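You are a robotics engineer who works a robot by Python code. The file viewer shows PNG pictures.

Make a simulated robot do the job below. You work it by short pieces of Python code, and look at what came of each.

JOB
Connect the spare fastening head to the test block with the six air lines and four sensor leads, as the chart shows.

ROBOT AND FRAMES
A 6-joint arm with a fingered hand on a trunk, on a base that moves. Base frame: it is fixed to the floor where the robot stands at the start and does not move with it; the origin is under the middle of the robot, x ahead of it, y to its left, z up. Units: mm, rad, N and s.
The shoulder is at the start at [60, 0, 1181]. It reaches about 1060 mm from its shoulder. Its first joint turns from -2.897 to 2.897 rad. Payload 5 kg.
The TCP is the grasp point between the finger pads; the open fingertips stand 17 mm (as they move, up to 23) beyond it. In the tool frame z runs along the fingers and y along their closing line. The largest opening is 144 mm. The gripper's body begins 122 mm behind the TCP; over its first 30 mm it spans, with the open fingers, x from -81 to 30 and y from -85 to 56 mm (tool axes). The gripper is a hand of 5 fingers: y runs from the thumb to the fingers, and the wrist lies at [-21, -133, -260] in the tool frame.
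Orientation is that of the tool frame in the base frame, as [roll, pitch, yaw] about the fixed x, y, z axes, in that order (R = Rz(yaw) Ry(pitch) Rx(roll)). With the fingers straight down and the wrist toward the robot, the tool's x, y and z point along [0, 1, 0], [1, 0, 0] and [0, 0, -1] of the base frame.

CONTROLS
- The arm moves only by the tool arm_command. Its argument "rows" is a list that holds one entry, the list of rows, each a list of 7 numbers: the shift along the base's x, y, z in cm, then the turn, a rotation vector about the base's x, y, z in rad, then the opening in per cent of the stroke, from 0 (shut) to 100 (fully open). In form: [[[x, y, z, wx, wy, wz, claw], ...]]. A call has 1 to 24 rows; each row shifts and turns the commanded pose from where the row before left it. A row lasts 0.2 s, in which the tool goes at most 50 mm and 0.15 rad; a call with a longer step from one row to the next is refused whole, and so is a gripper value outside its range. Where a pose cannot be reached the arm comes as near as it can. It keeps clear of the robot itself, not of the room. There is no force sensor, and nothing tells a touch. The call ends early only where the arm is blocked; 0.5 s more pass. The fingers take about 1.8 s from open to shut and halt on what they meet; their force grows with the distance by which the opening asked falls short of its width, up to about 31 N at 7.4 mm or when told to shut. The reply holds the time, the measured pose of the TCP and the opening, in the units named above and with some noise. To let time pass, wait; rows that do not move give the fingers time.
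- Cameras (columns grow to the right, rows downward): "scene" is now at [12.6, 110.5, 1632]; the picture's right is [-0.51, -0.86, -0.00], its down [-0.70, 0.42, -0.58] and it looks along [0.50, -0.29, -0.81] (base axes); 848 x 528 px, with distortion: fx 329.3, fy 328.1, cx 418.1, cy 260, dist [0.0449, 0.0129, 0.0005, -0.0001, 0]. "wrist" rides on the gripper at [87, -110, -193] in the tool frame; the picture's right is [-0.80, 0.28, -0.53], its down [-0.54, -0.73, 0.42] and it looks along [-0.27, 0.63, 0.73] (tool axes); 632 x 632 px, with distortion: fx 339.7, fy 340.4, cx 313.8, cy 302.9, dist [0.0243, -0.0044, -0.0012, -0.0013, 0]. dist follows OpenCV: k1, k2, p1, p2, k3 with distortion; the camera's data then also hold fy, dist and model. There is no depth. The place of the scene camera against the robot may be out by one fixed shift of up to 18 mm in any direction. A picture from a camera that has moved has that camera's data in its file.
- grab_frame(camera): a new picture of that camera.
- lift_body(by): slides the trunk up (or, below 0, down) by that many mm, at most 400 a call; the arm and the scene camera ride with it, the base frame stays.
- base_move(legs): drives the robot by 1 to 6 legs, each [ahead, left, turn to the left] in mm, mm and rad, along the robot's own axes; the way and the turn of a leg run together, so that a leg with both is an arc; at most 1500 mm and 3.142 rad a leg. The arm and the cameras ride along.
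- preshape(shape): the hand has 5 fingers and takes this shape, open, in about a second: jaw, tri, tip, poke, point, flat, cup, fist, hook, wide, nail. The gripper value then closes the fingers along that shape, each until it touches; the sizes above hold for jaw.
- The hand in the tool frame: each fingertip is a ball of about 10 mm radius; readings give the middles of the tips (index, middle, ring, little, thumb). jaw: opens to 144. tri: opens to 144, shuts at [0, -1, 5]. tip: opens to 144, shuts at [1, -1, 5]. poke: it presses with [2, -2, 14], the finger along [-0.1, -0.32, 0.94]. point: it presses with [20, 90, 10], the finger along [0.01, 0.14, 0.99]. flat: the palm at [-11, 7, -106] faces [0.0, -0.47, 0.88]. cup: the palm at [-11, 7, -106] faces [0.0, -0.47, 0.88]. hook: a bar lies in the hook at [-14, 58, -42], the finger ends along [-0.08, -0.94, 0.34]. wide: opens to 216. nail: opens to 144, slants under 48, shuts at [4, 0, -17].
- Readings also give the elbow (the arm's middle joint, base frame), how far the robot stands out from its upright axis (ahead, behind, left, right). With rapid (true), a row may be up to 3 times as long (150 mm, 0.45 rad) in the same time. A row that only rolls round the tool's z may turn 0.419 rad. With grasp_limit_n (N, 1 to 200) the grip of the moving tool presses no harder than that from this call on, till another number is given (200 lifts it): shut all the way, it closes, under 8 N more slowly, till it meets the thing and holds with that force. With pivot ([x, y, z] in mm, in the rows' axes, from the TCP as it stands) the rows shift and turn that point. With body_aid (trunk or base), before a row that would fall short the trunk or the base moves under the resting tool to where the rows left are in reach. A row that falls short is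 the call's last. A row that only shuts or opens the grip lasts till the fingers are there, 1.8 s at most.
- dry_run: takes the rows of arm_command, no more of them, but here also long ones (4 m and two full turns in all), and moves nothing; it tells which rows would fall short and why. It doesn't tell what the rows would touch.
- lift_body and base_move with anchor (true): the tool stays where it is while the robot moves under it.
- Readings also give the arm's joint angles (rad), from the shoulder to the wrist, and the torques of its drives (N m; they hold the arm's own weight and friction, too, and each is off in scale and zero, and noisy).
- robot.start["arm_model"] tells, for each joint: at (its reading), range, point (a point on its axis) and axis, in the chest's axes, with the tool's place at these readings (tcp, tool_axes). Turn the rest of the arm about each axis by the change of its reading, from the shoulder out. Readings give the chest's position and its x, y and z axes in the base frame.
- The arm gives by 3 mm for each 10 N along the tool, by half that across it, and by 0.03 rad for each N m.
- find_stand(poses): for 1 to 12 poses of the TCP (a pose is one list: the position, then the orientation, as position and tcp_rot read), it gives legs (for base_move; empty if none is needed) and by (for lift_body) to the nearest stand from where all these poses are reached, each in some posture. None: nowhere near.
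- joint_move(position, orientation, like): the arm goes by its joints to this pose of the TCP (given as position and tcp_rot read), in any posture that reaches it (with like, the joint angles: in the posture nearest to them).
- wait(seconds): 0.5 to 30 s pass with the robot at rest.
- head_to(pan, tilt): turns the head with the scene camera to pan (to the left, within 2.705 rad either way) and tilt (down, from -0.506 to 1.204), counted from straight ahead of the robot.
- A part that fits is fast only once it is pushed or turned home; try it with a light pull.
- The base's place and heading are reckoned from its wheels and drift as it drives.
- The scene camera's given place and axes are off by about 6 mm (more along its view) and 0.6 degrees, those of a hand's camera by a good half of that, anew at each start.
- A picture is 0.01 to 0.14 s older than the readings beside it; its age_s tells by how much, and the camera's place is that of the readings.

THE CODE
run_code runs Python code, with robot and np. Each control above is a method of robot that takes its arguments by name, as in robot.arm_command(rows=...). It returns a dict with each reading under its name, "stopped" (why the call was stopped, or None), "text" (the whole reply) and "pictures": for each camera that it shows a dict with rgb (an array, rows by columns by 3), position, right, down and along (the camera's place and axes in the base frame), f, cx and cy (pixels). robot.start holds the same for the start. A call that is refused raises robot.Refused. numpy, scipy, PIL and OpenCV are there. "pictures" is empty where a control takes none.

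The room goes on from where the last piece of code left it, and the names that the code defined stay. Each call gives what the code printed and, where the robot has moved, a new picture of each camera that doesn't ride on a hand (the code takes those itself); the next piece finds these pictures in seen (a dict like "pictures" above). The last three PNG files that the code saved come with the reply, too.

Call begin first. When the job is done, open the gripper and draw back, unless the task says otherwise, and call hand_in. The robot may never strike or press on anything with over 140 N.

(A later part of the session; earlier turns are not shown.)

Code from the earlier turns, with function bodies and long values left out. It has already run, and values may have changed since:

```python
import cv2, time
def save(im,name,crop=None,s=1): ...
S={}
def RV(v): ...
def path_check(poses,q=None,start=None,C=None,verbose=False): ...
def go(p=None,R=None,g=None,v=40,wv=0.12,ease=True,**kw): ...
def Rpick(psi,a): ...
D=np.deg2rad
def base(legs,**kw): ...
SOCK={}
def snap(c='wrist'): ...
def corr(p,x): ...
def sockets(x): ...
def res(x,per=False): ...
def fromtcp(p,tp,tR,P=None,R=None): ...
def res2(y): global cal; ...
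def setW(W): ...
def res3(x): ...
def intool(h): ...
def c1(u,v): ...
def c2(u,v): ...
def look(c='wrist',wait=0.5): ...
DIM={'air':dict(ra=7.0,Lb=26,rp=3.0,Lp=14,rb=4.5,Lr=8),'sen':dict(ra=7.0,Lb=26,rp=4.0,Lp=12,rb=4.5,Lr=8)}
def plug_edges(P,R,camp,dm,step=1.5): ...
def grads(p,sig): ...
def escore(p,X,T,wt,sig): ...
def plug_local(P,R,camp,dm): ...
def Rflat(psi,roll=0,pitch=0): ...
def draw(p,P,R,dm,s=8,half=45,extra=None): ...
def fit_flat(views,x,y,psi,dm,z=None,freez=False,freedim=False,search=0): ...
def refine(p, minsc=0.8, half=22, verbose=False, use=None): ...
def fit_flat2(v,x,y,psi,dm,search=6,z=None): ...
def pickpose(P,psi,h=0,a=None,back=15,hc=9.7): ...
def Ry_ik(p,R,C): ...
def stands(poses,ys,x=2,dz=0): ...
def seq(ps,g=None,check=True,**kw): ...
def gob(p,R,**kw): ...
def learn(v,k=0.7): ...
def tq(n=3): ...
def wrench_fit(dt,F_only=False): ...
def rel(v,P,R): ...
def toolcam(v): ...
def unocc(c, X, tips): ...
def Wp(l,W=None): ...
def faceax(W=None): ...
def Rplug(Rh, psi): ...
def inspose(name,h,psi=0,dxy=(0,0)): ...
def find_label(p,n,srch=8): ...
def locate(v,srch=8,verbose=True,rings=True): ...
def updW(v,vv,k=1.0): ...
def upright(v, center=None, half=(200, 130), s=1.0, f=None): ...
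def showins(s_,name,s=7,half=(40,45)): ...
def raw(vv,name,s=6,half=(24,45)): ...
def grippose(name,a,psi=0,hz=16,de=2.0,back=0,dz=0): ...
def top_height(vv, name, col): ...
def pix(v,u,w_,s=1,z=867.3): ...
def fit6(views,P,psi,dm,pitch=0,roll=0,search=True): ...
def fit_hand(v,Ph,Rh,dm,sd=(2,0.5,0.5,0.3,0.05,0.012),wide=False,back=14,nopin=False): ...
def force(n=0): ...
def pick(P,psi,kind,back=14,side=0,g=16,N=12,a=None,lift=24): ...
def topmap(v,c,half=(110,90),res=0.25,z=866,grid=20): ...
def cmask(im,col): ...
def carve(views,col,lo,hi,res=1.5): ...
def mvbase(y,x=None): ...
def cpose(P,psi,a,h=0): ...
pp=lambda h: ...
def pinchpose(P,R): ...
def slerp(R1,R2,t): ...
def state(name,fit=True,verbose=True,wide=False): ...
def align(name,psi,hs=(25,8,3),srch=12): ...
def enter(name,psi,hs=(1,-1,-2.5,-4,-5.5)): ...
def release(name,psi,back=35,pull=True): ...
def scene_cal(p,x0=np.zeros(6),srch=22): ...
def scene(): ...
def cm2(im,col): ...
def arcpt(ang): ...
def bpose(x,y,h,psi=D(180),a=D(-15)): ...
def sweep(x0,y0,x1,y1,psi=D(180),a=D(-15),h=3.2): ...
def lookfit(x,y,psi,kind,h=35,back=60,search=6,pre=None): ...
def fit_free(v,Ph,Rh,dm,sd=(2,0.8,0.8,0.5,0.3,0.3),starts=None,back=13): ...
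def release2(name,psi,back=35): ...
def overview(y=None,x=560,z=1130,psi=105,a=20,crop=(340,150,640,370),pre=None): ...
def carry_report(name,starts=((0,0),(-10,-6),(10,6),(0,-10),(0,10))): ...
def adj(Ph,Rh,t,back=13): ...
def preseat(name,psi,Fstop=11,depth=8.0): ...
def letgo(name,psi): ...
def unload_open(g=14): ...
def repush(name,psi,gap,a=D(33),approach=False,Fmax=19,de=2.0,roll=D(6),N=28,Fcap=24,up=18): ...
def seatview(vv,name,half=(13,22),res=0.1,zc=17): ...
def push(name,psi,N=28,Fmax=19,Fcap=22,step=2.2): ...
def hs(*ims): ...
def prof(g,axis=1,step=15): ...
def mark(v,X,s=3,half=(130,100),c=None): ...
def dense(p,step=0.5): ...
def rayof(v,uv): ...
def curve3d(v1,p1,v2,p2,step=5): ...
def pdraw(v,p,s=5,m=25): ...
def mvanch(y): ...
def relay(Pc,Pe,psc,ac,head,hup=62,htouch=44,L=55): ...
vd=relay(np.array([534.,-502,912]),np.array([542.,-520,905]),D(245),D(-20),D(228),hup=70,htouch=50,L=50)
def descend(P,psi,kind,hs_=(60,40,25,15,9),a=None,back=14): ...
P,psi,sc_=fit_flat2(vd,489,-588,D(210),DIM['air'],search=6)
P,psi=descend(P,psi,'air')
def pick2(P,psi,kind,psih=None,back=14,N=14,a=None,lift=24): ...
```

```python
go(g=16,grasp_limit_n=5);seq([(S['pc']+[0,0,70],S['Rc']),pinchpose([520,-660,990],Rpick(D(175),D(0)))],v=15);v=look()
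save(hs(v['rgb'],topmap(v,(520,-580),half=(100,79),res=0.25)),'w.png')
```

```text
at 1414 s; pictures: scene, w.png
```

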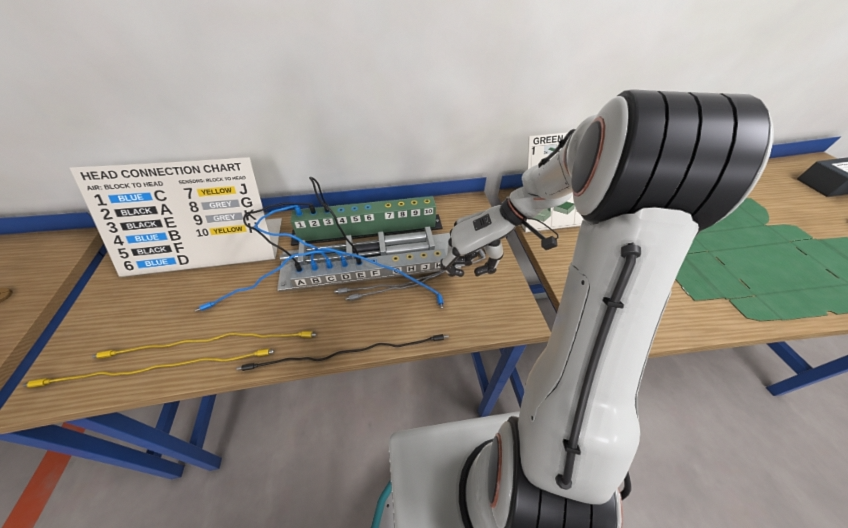

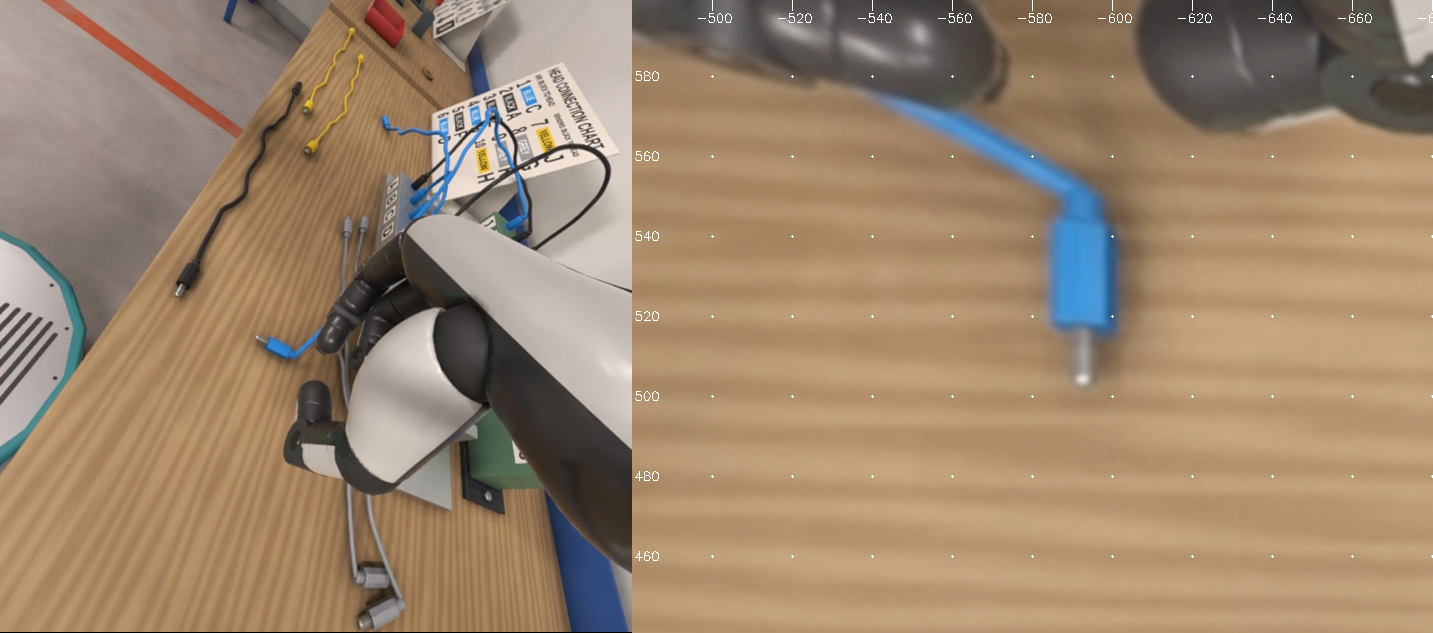

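```python
def pick3(P,psi,kind,a1=D(2),a2=D(29),back=14,N=14,lift=24,dpsi=0,top=60):
    dm=DIM[kind];S['dm']=dm;psih=psi+dpsi
    def pp(h,a=a1):
        c=P-back*np.array([np.cos(psi),np.sin(psi),0]);return pickpose(c,psih,h,back=0,a=a)
    c=path_check([pp(top),pp(0),pp(0,a2)]);assert c['margin']>0.04 and c['err']<1 and c['smin']>20,c
    gob(*pp(top),g=16,v=20,grasp_limit_n=5);gob(*pp(22),v=10);v=look();learn(v,0.8);gob(*pp(13),v=6);S['t0']=tq(2)
    for h in (8,4,2,0.7,-0.6,-2):
        gob(*pp(h),v=5);v=look();F=force();P1,ps1,sc=fit_flat2(v,P[0],P[1],psi,dm,search=4);print(' h',h,(v['tp']-pp(h)[0]).round(1),F.round(1),P1.round(1),round(np.rad2deg(ps1),1),round(sc))
        if F[2]>2.5: break
    i0=draw(v,P1,Rflat(ps1),dm,s=5,half=42)
    if h>3 or np.linalg.norm(P1-P)>6:
        print('early touch or moved');save(i0,'a.png');save(v,'w.png');return False
    go(g=0,grasp_limit_n=5);v=look();print(' shut',v['width'],v['tips'][0],v['tips'][4],force().round(1));i1=draw(v,P1,Rflat(ps1),dm,s=5,half=42)
    if np.linalg.norm(v['tips'][0]-v['tips'][4])<27: save(hs(i0,i1),'a.png');return False
    h+=0.6
    if abs(a2-a1)>0.02:
        for a in np.linspace(a1,a2,4)[1:]:
            gob(*pp(h,a),v=5,wv=0.05);v=look();print('  a',round(np.rad2deg(a)),v['width'],(v['tp']-pp(h,a)[0]).round(1),force().round(1))
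    P1,ps1,sc=fit_flat2(v,P1[0],P1[1],(ps1+psih)/2,dm,search=4);print(' flat',P1,np.rad2deg(ps1),sc)
    c=toolcam(v);Ph,Rh=rel(v,P1,Rflat(ps1));Ph,Rh,t,sc=fit_hand(v,Ph,Rh,dm,sd=(3,1.5,0.5,0.1,0.03,0.1));print(' table fit',t,round(sc),Ph,Rh[:,0])
    S['Ph0'],S['Rh0']=Ph,Rh;i2=draw(c,Ph,Rh,dm,s=5,half=42)
    gob(*pp(lift,a2),v=8);go(g=0,grasp_limit_n=N);v=look()
    P_,R_,t,sc=fit_hand(v,Ph,Rh,dm);print(' lifted',v['width'],v['tips'][0],v['tips'][4],t,round(sc));S['Ph'],S['Rh']=P_,R_
    save(np.hstack([i0,i1,i2,draw(toolcam(v),P_,R_,dm,s=5,half=42)]),'a.png')
    return np.linalg.norm(v['tips'][0]-v['tips'][4])>23
P,psi,sc_=fit_flat2(v,517,-593,D(181),DIM['air'],search=6);print(P,np.rad2deg(psi),sc_)
seq([pickpose(P,psi,100,a=D(2))],v=20)
print(pick3(P,psi,'air',dpsi=D(4)))
```

```text
[ 516.659 -592.982  867.3  ] 178.19778190131566 121.09310857881484
 h 8 [ 0.3 -0.5  0.2] [ 0.2  0.1 -0.2] [ 516.  -593.3  867.3] 177.9 99
 h 4 [ 0.2  0.3 -0.1] [ 0.1  0.5 -1.5] [ 516.1 -592.4  867.3] 179.0 101
 h 2 [ 0.  -0.4 -0.7] [ 0.4  0.1 -0.8] [ 515.9 -593.   867.3] 179.0 101
 h 0.7 [ 0.3  0.2 -0.2] [0.2 0.4 0.4] [ 516.4 -592.2  867.3] 179.5 102
 h -0.6 [-0.6 -0.   1.2] [-0.4  1.3  3.5] [ 515.7 -592.4  867.3] 179.4 103
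 shut 9.6 [  4.8  13.1 -16.3] [  2.6 -16.7 -18.3] [-0.1  0.3  1.8]
  a 11 9.2 [-0.  -0.7  0.3] [-0.2  0.5  0.2]
  a 20 9.3 [-0.2 -1.3  0.8] [-0.5 -0.5  0.3]
  a 29 9.2 [-0.2 -1.1  1.4] [-6.5 -0.2  6.9]
 flat [ 513.94  -593.146  867.3  ] 175.76543116266552 89.6016544949468
 table fit [-0.024  0.092  0.003 -0.211 -0.629 -0.108] 111 [15.671  1.308 -5.829] [0.896 0.123 0.426]
 lifted 6.0 [  5.4  11.8 -17. ] [  3.1 -17.3 -17.8] [ 0.242  0.736 -0.415 -3.492  1.902  0.518] 115
True
at 1436 s; pictures: scene, a.png
```

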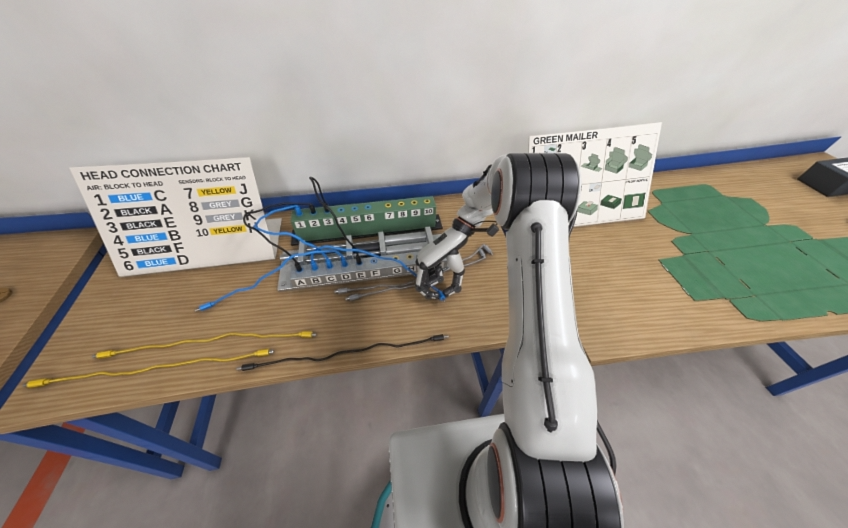

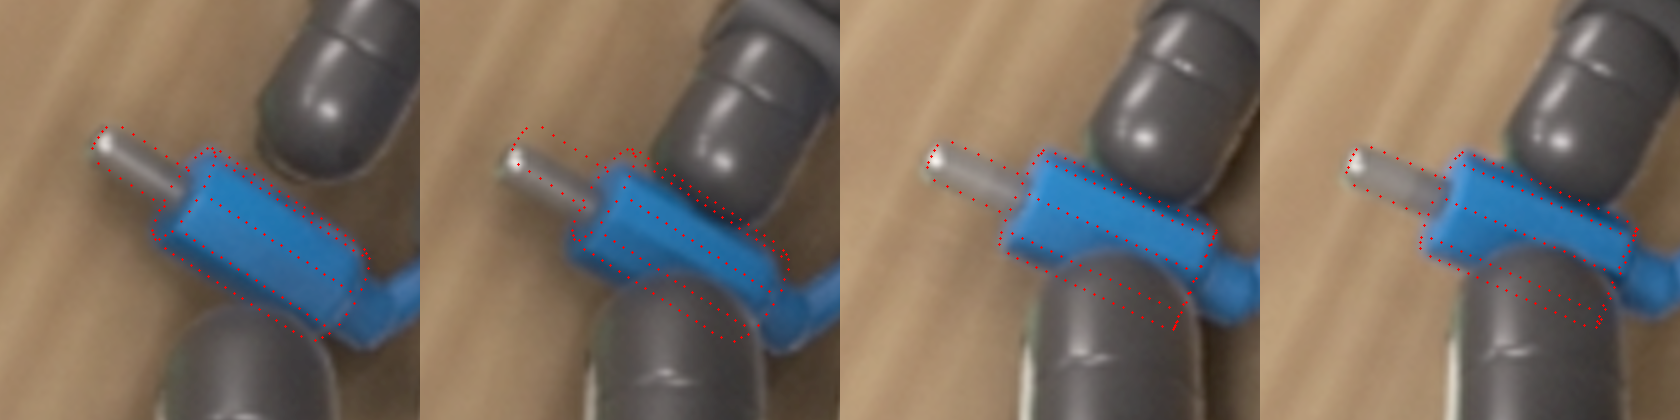

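```python
S['Ph0'],S['Rh0']=S['Ph'],S['Rh'];psi1=D(15)
pe,Re=inspose('4',55,psi1,(-10,-10));R0=S['Rc'].copy()
ps=[pinchpose([530,-560,960],slerp(R0,Re,0.1)),pinchpose([550,-510,1080],slerp(R0,Re,0.5)),pinchpose([620,-460,1180],slerp(R0,Re,0.85))]
seq(ps,v=20,wv=0.08);print(S['w'])
mvanch(-380);sc1=scene()
seq([pinchpose([700,-430,1210],Re),pinchpose([790,-420,1200],Re)],v=15,wv=0.08)
sc=scene();save(hs(*[cv2.resize(x['rgb'][100:330,300:590],None,fx=3,fy=3,interpolation=cv2.INTER_CUBIC) for x in (sc1,sc)]),'a.png');save(look(),'w.png');print(S['w'])
```

```text
6.0
[5.3, -380.5, 0.009]
None [ 635.8 -458.9 1171.2]
6.0
at 1453 s; pictures: scene, a.png, w.png
```

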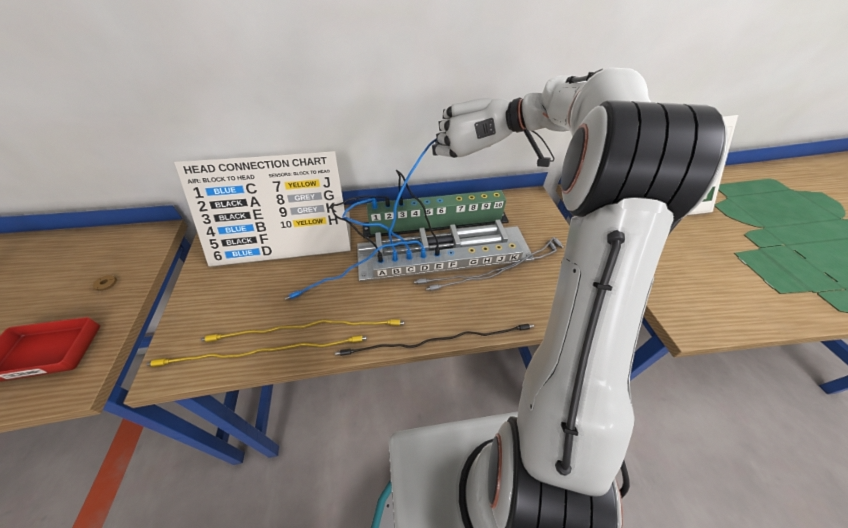

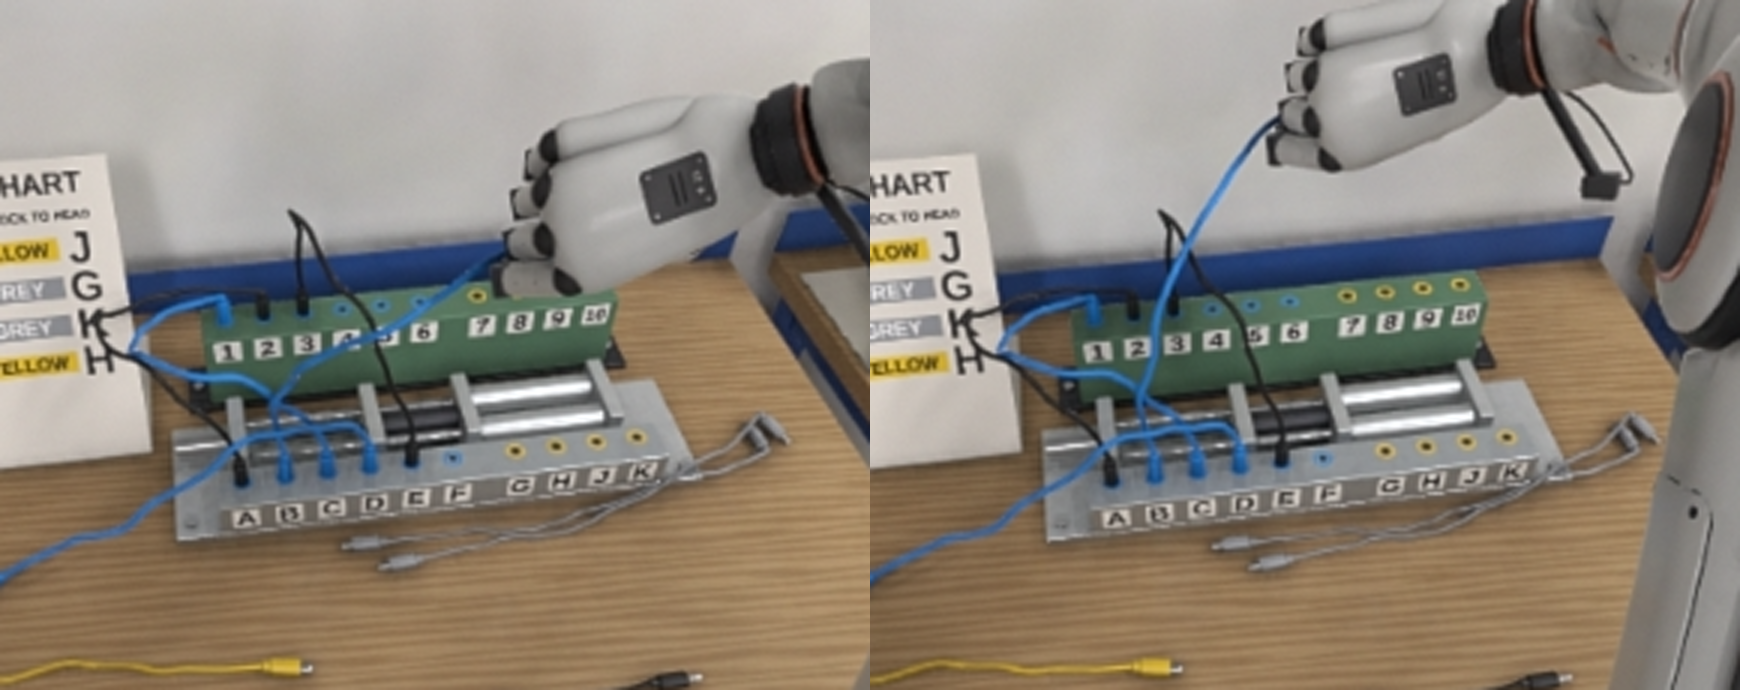

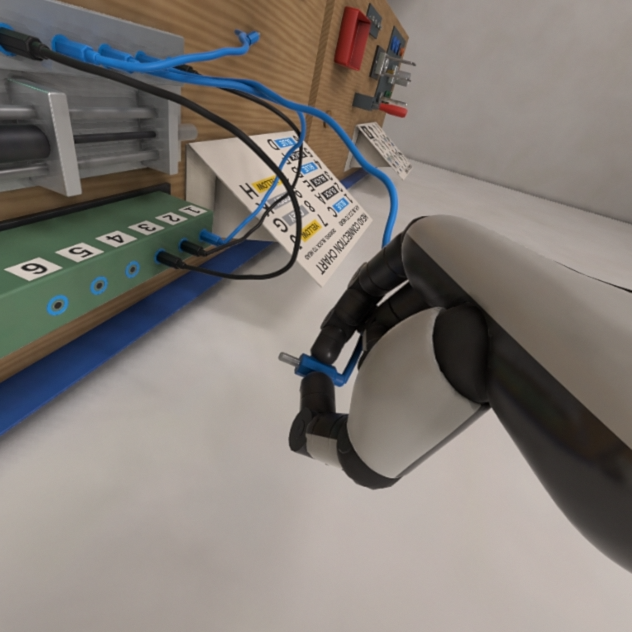

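```python
ims=[];ws=[]
for p in [pinchpose([835,-410,1130],Re),pinchpose([840,-385,1085],Re),(pe,Re)]:
    seq([p],v=10);v=look();ims.append(cv2.resize(scene()['rgb'][120:300,320:530],None,fx=3,fy=3,interpolation=cv2.INTER_CUBIC));ws.append(v['rgb']);print(S['w'])
save(hs(*ims),'b.png');save(hs(*ws),'w.png');o=carry_report('4')
```

```text
5.9
5.9
5.9
5.9 [  5.4  11.8 -17.    3.2 -14.9 -17.7]
(0, 0) [ 0.6  0.6 -0.2 -9.7 -2.6  0.5] 190.0
(-10, -6) [  0.6   0.5  -0.3 -10.7  -2.7   0.7] 190.0
(10, 6) [ 0.7  0.4 -0.3 15.1 -4.2  1.3] 187.4
(0, -10) [ 0.7  0.4 -0.3 14.8 -4.7  1.6] 187.5
(0, 10) [ 0.7  0.4 -0.3 15.  -4.5  1.5] 187.5
at 1461 s; pictures: scene, b.png, w.png, a.png
```

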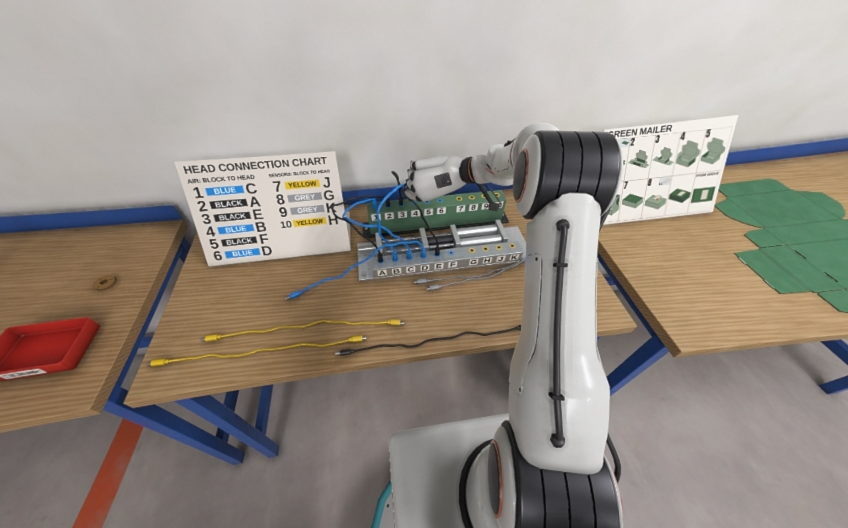

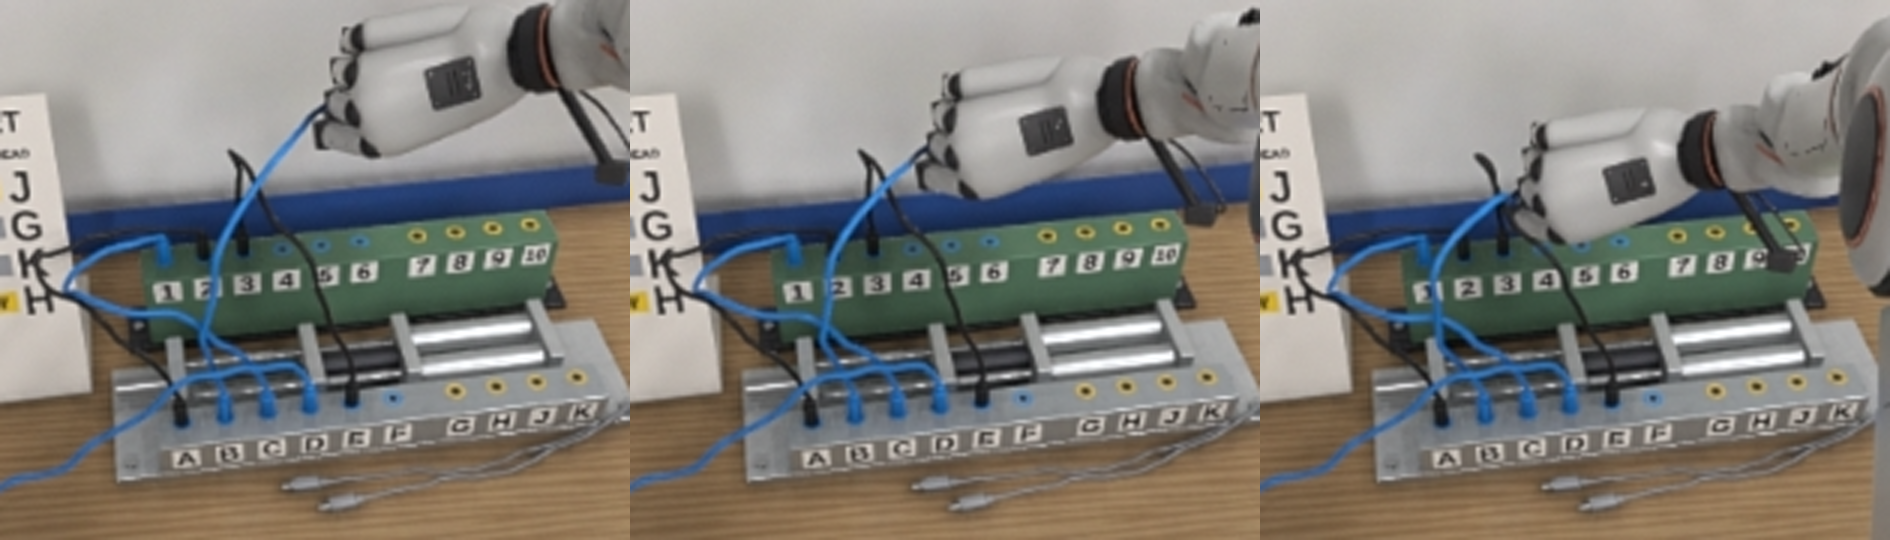

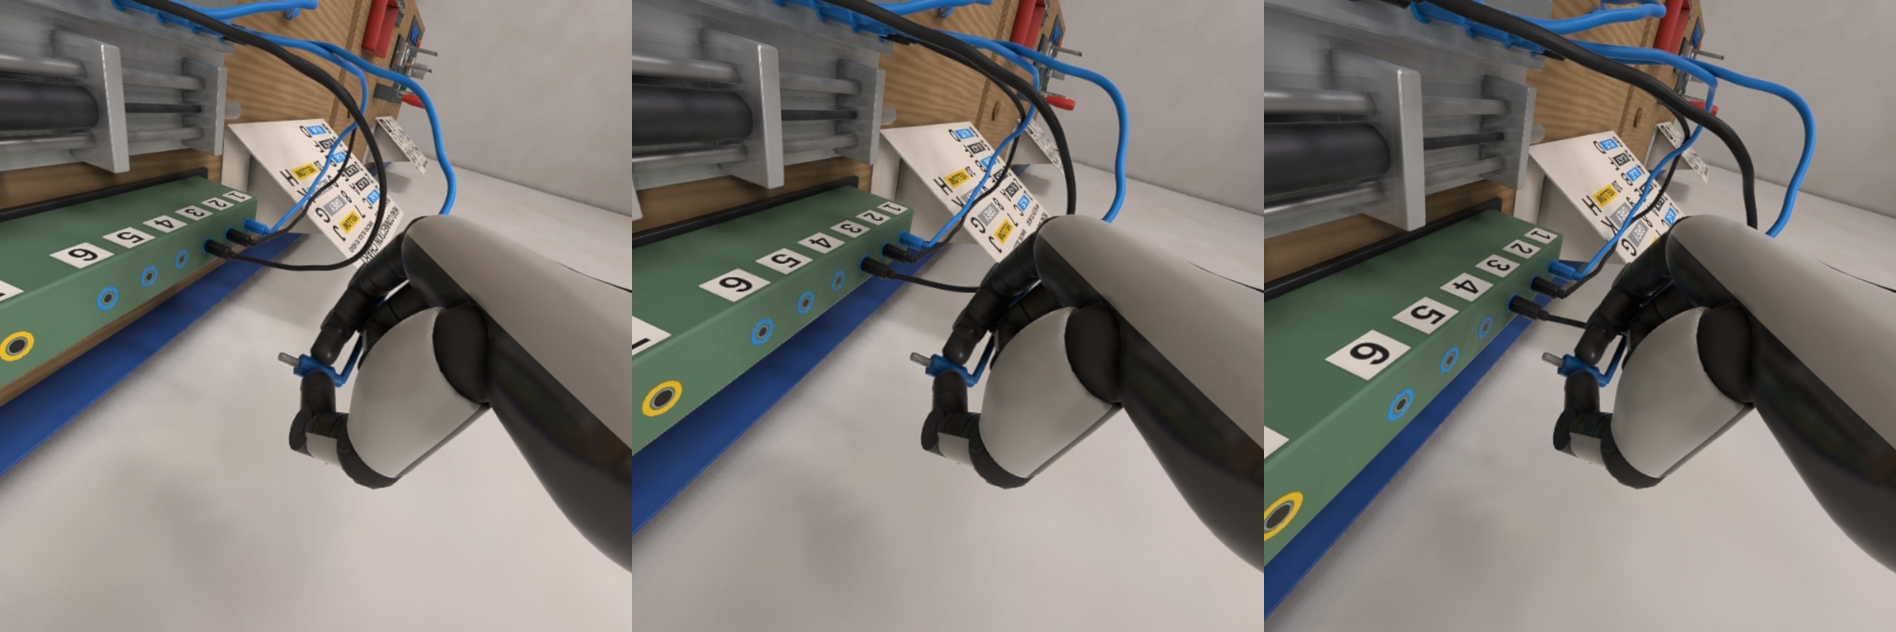

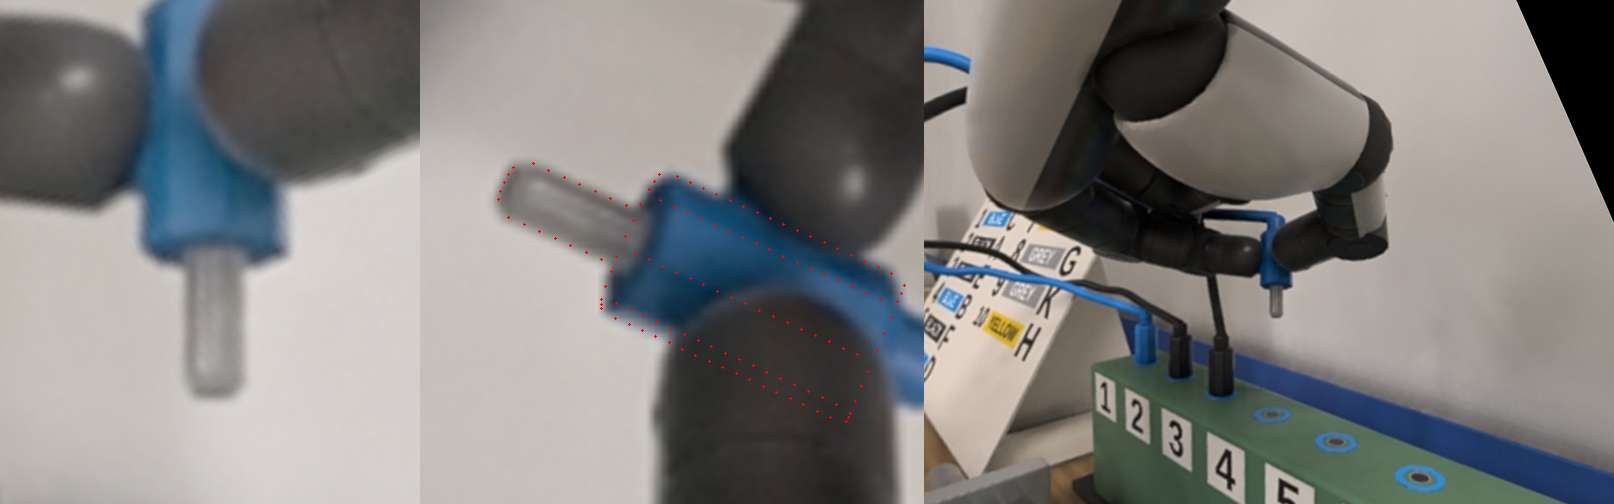

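```python
S['Ph0'],S['Rh0']=S['Ph'],S['Rh']=o[0][2:]
ims=align('4',psi1,hs=(25,8,3),srch=16);print(S['w'],look(wait=0)['position'])
save(hs(*ims),'a.png');save(upright(look(wait=0),s=2,half=(260,190))[0],'w.png')
```

```text
loc 2 3 4 r4 5 r5 6 r6 [-0.701 -2.972  0.305 -1.09   0.763 -1.299] res 0.18
fit [-0.   0.  -0.  -1.7 -0.1  0. ] 156
tip [-0.1  1.1 25.2] tilt [ 0.4 -0.1] fit [-0.  -0.  -0.  -1.6  0.   0.1] 156 F [0. 0. 0.] w 5.9
tip [ 1.  -0.4  7.6] tilt [-0.   0.1] fit [-0.1 -0.  -0.  -1.8  0.1  0. ] 156 F [0. 0. 0.] w 5.9
tip [-0.5  0.2  2.7] tilt [-0.   0.3] fit [-0.2 -0.  -0.  -0.1  0.2 -0.1] 154 F [0. 0. 0.] w 5.9
5.9 [ 684.926 -501.247 1002.523]
at 1467 s; pictures: scene, a.png, w.png
```

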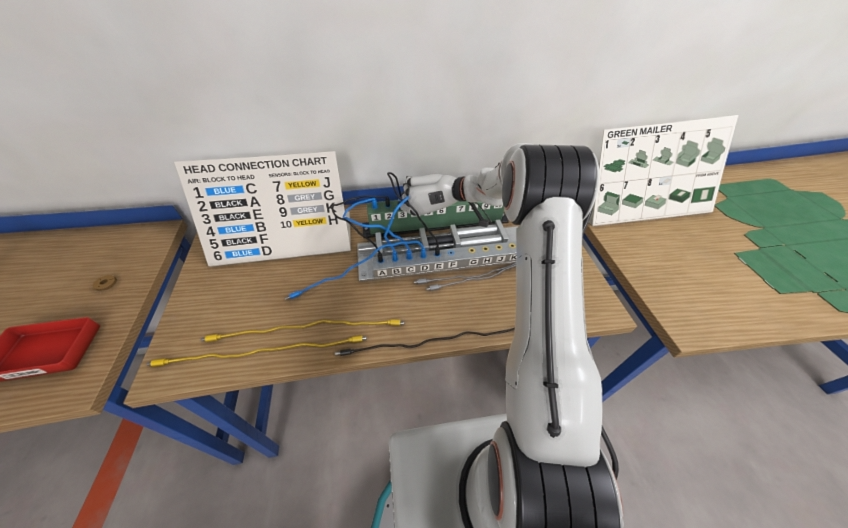

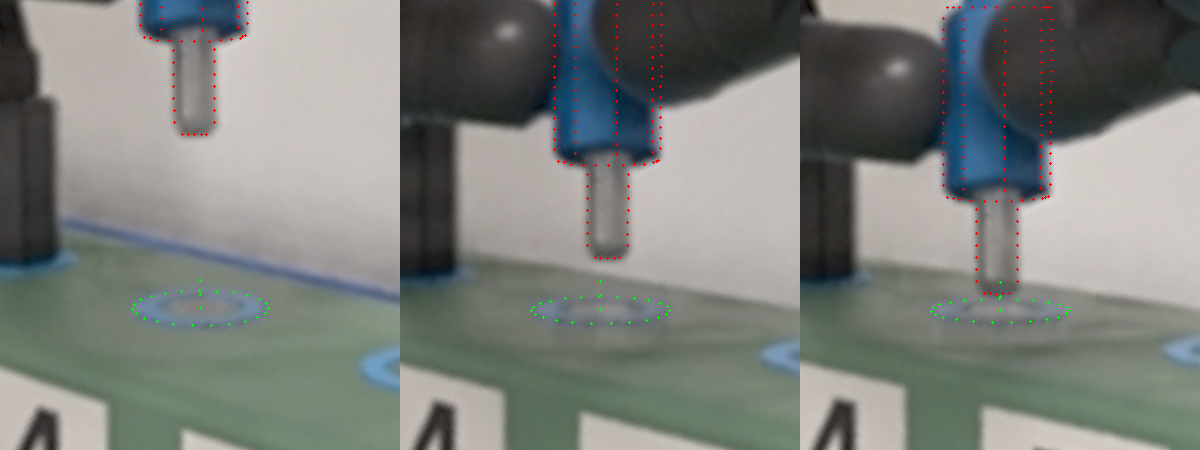

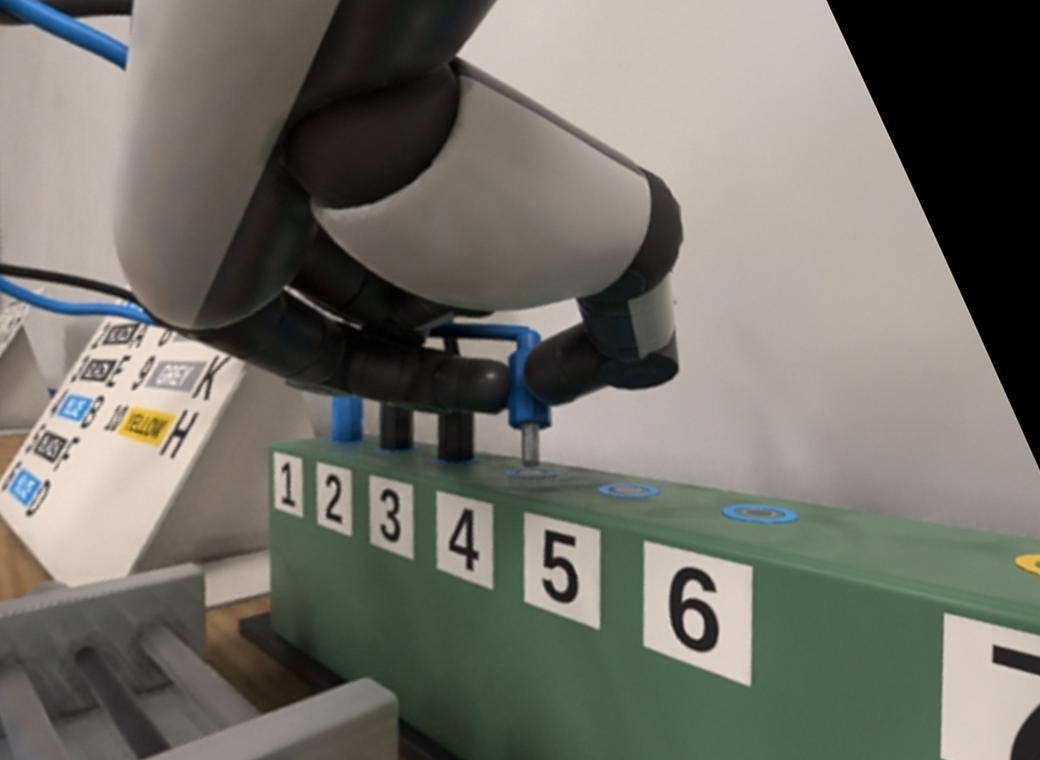

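```python
gob(*inspose('4',30,psi1),v=8)
vs=[look() for i in range(3)];v=dict(vs[-1]);v['rgb']=np.mean([x['rgb'] for x in vs],0).astype(np.uint8)
o=fit_free(v,S['Ph0'],S['Rh0'],S['dm'],sd=(2,1.0,1.0,0.5,0.4,0.4),starts=((0,0),(-12,-8),(-20,-10),(-10,-15),(-16,0),(12,8),(20,10)));o.sort(key=lambda a:-a[0])
c=toolcam(v);cam=c['position']
for k in o: 
    u=k[2]-cam;u/=np.linalg.norm(u);print(round(k[0]),k[2].round(1),k[3][:,0].round(3),'tip away from camera by',round(np.rad2deg(np.arcsin(u@k[3][:,0])),1))
im0,_=upright(v,v['tp']+v['tR']@S['Ph0'],half=(22,30),s=12)
save(hs((255*(im0/255.)**0.6).astype(np.uint8),*[draw(c,k[2],k[3],S['dm'],s=8,half=34) for k in o[:2]]),'a.png')
```

```text
(0, 0) [ 0.  -0.  -0.2 -0.1 -1.6  0.4] 195.2
(-12, -8) [ 0.2  0.  -0.3  1.8 -5.   1.1] 194.4
(-20, -10) [  0.1  -0.2  -0.1 -16.   -6.8   2.1] 194.6
(-10, -15) [ -1.5   0.9  -0.2  -7.4  -7.7 -15. ] 112.0
(-16, 0) [ 0.2 -0.  -0.4  1.6 -5.4  1.3] 194.2
(12, 8) [ 0.  -0.  -0.2  0.6  0.2 -0.3] 192.1
(20, 10) [-0.3  0.  -0.3  1.4 15.5 -4.8] 178.3
195 [16.4 -0.2 -5. ] [0.915 0.091 0.394] tip away from camera by 4.5
195 [16.9 -0.8 -6.1] [0.947 0.042 0.32 ] tip away from camera by -0.9
194 [16.8 -0.6 -5.5] [0.937 0.065 0.344] tip away from camera by 1.0
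194 [16.8 -0.6 -5.5] [0.939 0.061 0.337] tip away from camera by 0.6
192 [16.2 -0.  -4.7] [0.902 0.11  0.418] tip away from camera by 6.3
178 [13.9  1.6 -2.2] [0.753 0.24  0.613] tip away from camera by 22.0
112 [15.1  1.7 -7.6] [0.922 0.319 0.218] tip away from camera by 2.1
at 1470 s; pictures: scene, a.png
```

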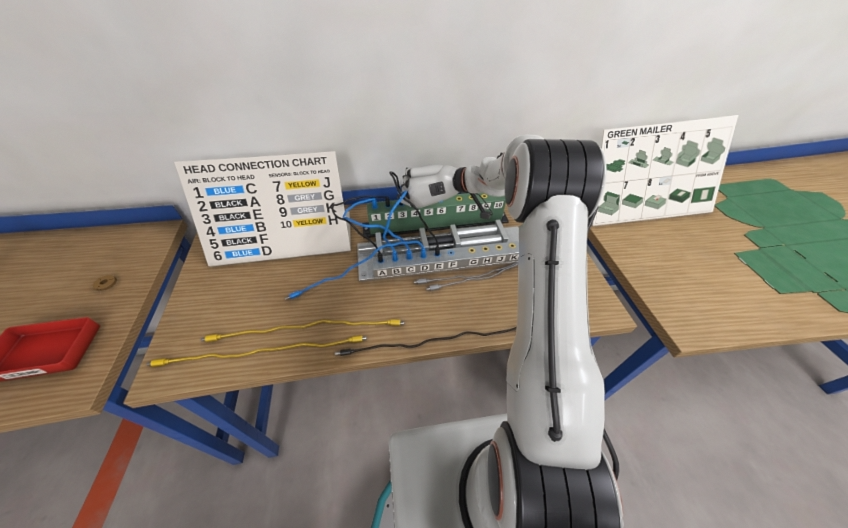

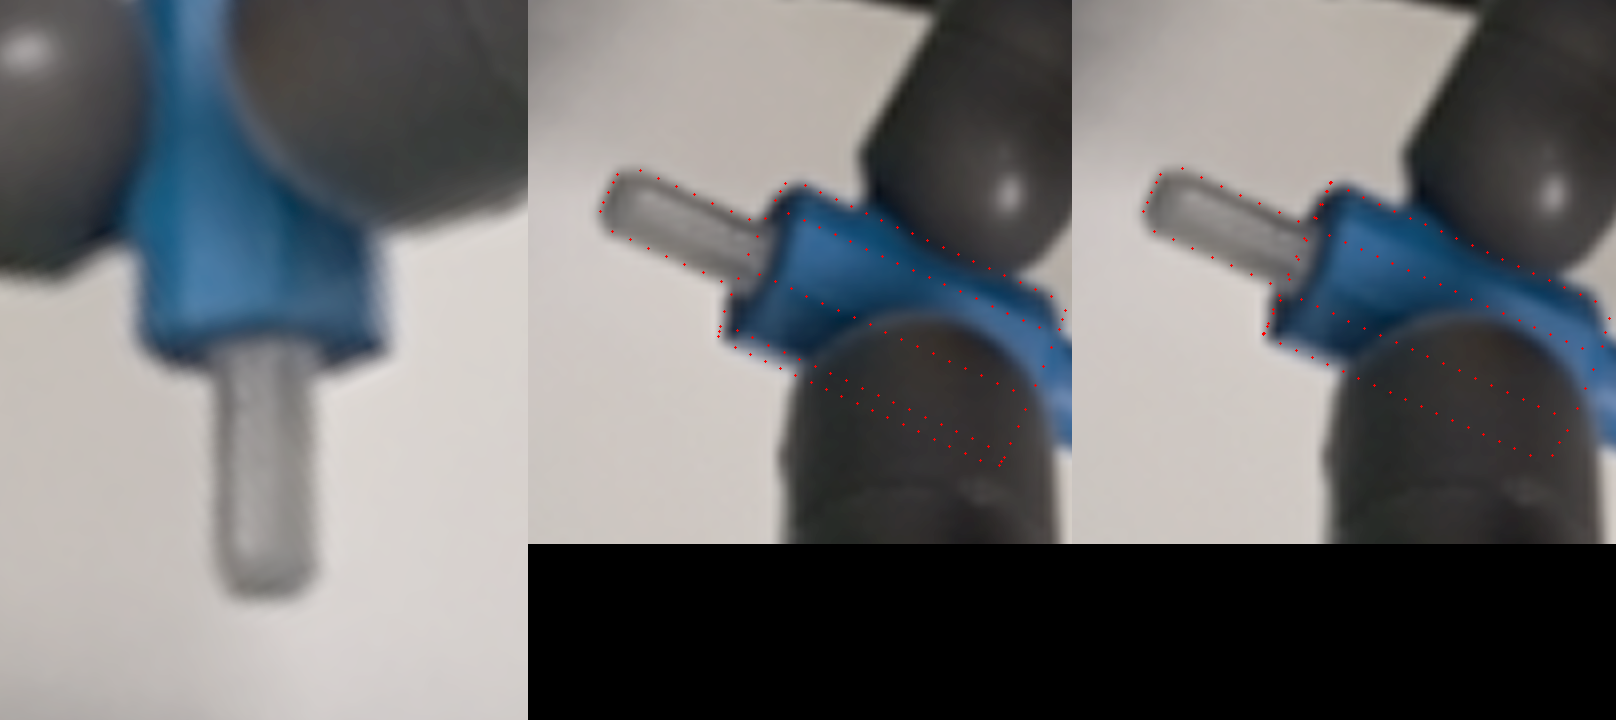

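```python
def retilt(Ph,Rh,tilt,c,back=14):
    # same picture of the plug, but its tip turned away from the camera by tilt; the axis stays at the pinch
    cam=c['position'];piv=Ph-back*Rh[:,0];u=Ph-cam;u/=np.linalg.norm(u);t0=np.arcsin(u@Rh[:,0]);ax=np.cross(Rh[:,0],u);ax/=np.linalg.norm(ax)
    R=RV(ax*(tilt-t0))@Rh;d=R[:,0];s=np.linalg.lstsq(np.c_[d,-u],cam-piv,rcond=None)[0][0];return piv+s*d,R
def face(v,Ph,Rh,dm,s=12,half=(15,24)):
    P=v['tp']+v['tR']@Ph;R=v['tR']@Rh;im,pr=upright(v,P+3*R[:,0],half=half,s=s);im=(255*(im/255.)**0.6).astype(np.uint8).copy();t=np.linspace(0,2*np.pi,28,endpoint=False)
    for r,x in ((dm['ra']*1.0,0),(dm['rp'],0),(dm['rp']*0.8,dm['Lp'])):
        for u in pr(P+x*R[:,0]+r*(np.cos(t)[:,None]*R[:,1]+np.sin(t)[:,None]*R[:,2])): cv2.circle(im,tuple(np.round(u).astype(int)),1,(255,0,0),-1)
    return im
k=o[1];ims=[]
for t in (-8,-12,-16,-20):
    P_,R_=retilt(k[2],k[3],D(t),c);print(t,P_.round(1),R_[:,0].round(3),np.rad2deg(np.arctan2(R_[2,0],R_[0,0])).round(1));ims.append(face(v,P_,R_,S['dm']))
save(hs(*ims),'a.png')
```

```text
-8 [17.4 -1.6 -7.5] [ 0.976 -0.018  0.216] 12.5
-12 [17.7 -2.1 -8.3] [ 0.986 -0.052  0.156] 9.0
-16 [18.1 -2.6 -9.2] [ 0.992 -0.085  0.095] 5.4
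-20 [ 18.4  -3.1 -10. ] [ 0.992 -0.118  0.033] 1.9
at 1470 s; pictures: a.png
```

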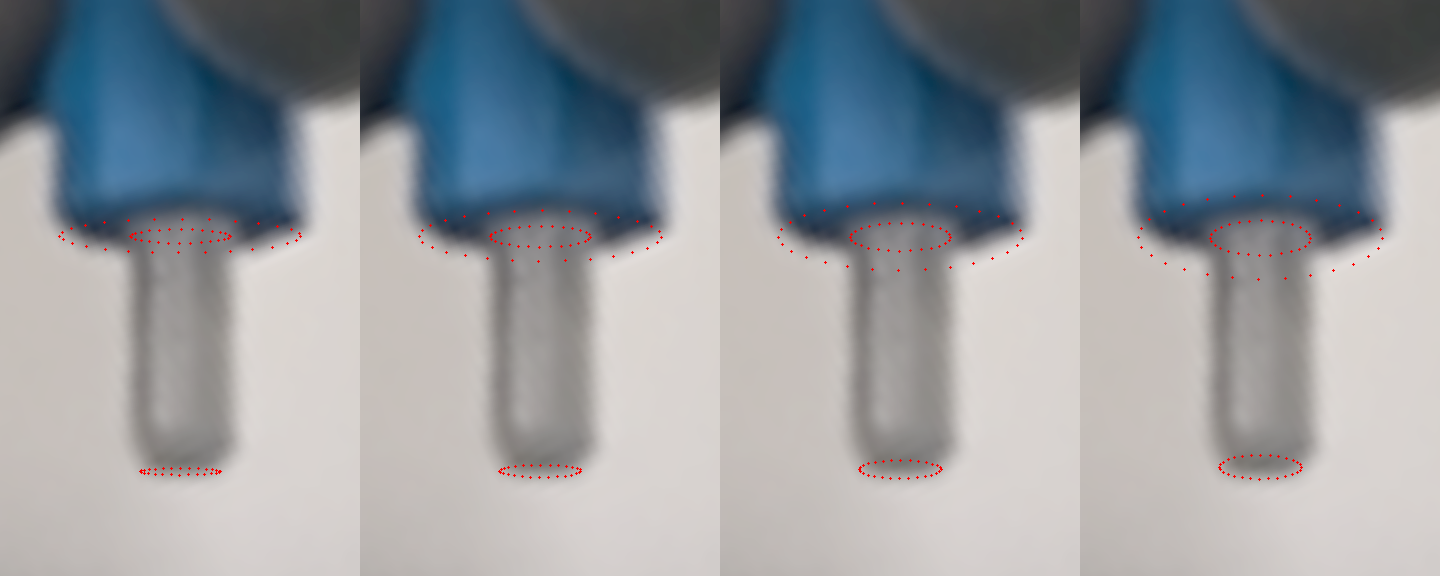

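```python
Pt,Rt=retilt(k[2],k[3],D(-12.5),c);Pt=Pt-0.8*Rt[:,0];piv=Pt-13.4*Rt[:,0];print(piv,(v['tips'][0]+v['tips'][4])/2)
def turned(da):
    R=RV([0,-da,0])@Rt;return piv+13.4*R[:,0],R
Pd,Rd=turned(D(12));print(Rd[:,0]);Rhand=Rplug(Rd,psi1)
def tippose(Ph,Rh,h,R,dxy=(0,0)): return SOCK['4']+[dxy[0],dxy[1],h]-R@(Ph+13.5*Rh[:,0]),R
S['Ph'],S['Rh']=Pt,Rt;ims=[]
for h in (12,4,2.5):
    gob(*tippose(Pt,Rt,h,Rhand),v=5,wv=0.05);s_=state('4',fit=False);learn(s_['v'],0.9)
print(s_['v']['position']);S['t0']=tq(2);ims.append(raw(s_['v'],'4',s=5,half=(20,45)))
for h in (0.5,-1,-2.5):
    gob(*tippose(Pt,Rt,h,Rhand),v=4);s_=state('4',fit=False);ims.append(raw(s_['v'],'4',s=5,half=(20,45)))
    if s_['F'][2]>4: break
save(hs(*ims),'a.png')
```

```text
[  3.763  -1.359 -10.508] [  4.3   -1.55 -17.35]
[ 0.935 -0.056  0.35 ]
tip [-0.4  0.6 12.3] tilt [-11.7  -2.8] F [0. 0. 0.] w 5.9
tip [ 0.6 -0.4  3.9] tilt [-11.4  -3.2] F [0. 0. 0.] w 5.9
tip [-0.2  0.2  2.9] tilt [-11.6  -2.8] F [0. 0. 0.] w 5.8
[ 679.833 -488.508  968.095]
tip [-0.3 -0.3  0.4] tilt [-11.6  -2.8] F [ 0.8  0.3 -0.1] w 5.8
tip [-0.2  0.1 -0. ] tilt [-11.6  -2.8] F [0.8 0.9 2.6] w 5.8
tip [-0.1 -0.1 -0.5] tilt [-11.6  -2.8] F [0.3 1.8 4.8] w 5.4
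at 1480 s; pictures: scene, a.png
```

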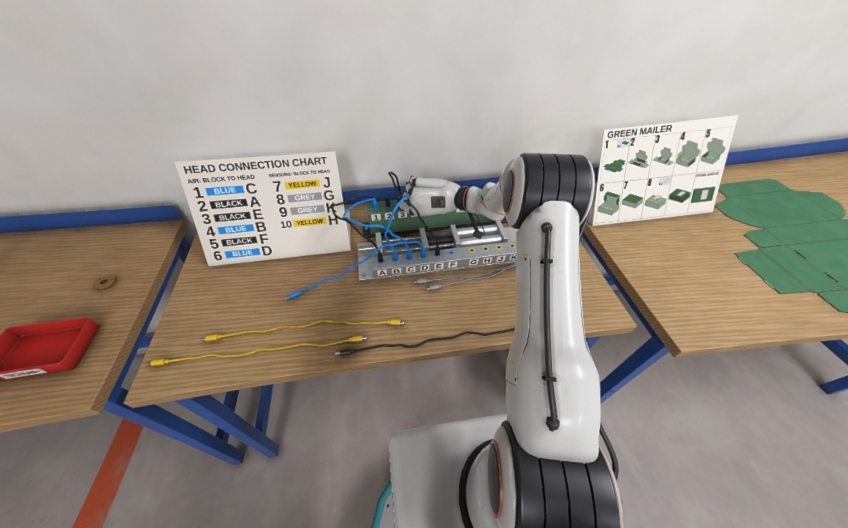

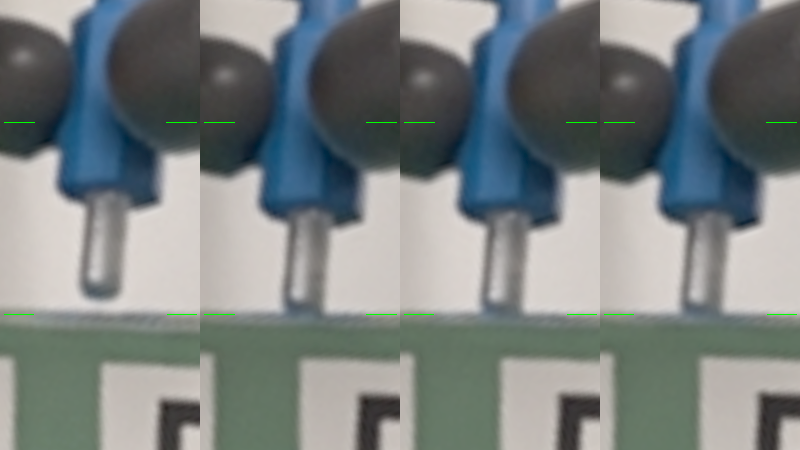

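```python
u=SOCK['4']-s_['v']['position'];u[2]=0;u/=np.linalg.norm(u);ims=[]
def probe(name,pose,offs,hs_=(0.3,-1.2,-2.7,-4.0),Fs=3.8):
    for d in offs:
        gob(*pose(2.0,d),v=4)
        for h in hs_:
            gob(*pose(h,d),v=4);print(np.round(d,1),h,end=' ');s_=state(name,fit=False)
            if s_['F'][2]>Fs: break
        ims.append(raw(s_['v'],name,s=5,half=(20,45)))
        if s_['tip'][2]<-2.0: return d,h,s_
        gob(*pose(2.0,d),v=4)
    return None,None,s_
gob(*tippose(Pt,Rt,2,Rhand),v=4)
d,h,s_=probe('4',lambda h,d:tippose(Pt,Rt,h,Rhand,d),[2.2*u[:2],4.4*u[:2]])
save(hs(*ims),'a.png')
```

```text
[1.6 1.5] 0.3 tip [1.2 0.6 0.4] tilt [-11.6  -2.8] F [ 0.6  0.3 -0.1] w 5.4
[1.6 1.5] -1.2 tip [ 1.   0.9 -1.2] tilt [-11.6  -2.8] F [-0.4  0.3  1. ] w 5.4
[1.6 1.5] -2.7 tip [ 0.9  1.1 -1.6] tilt [-11.6  -2.7] F [-0.3  0.5  2.9] w 5.4
[1.6 1.5] -4.0 tip [ 0.7  0.8 -2.3] tilt [-11.6  -2.7] F [-0.6  1.8  4.7] w 5.6
at 1488 s; pictures: scene, a.png
```

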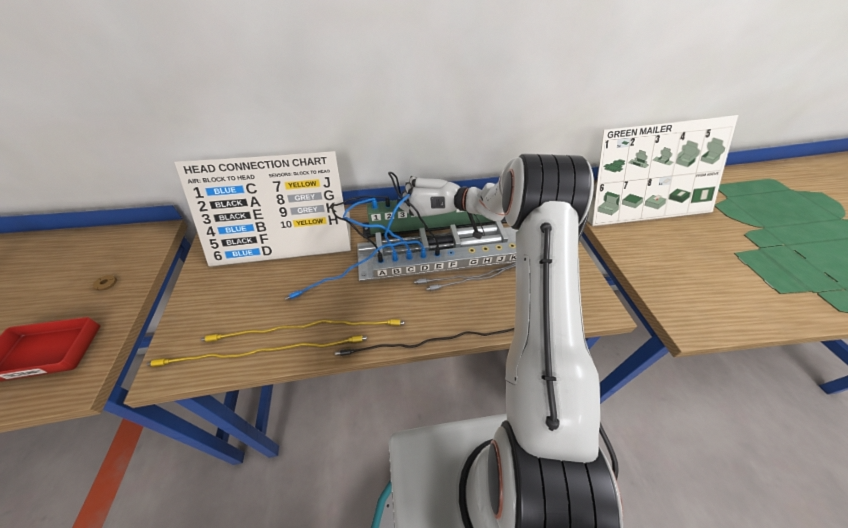

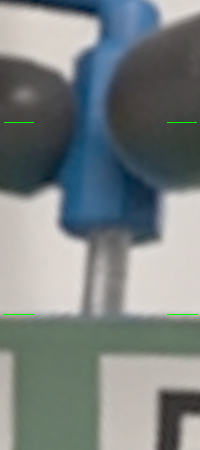

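```python
ims=[];d=np.array([1.3,1.5])
for da,h in ((3,-4),(6,-4.3),(9,-4.8),(12,-5.5),(12,-7)):
    S['Ph'],S['Rh']=turned(D(da));gob(*tippose(S['Ph'],S['Rh'],h,Rhand,d),v=3);print(da,h,end=' ');s_=state('4',fit=False);ims.append(raw(s_['v'],'4',s=6,half=(20,45)))
    if s_['F'][2]>9: break
save(hs(*ims),'a.png')
```

```text
3 -4 tip [ 1.4  1.5 -2.6] tilt [-8.6 -2. ] F [1.1 1.2 2.9] w 5.1
6 -4.3 tip [ 2.3  1.6 -2.8] tilt [-5.7 -1.3] F [2.  1.4 3. ] w 5.0
9 -4.8 tip [ 2.4  1.5 -3.1] tilt [-2.7 -0.6] F [2.4 1.1 2.8] w 4.9
12 -5.5 tip [ 2.6  1.4 -4. ] tilt [0.2 0.1] F [3.3 1.2 3.3] w 4.7
12 -7 tip [ 2.4  1.3 -4.8] tilt [0.2 0.1] F [2.4 0.4 4.8] w 4.7
at 1493 s; pictures: scene, a.png
```

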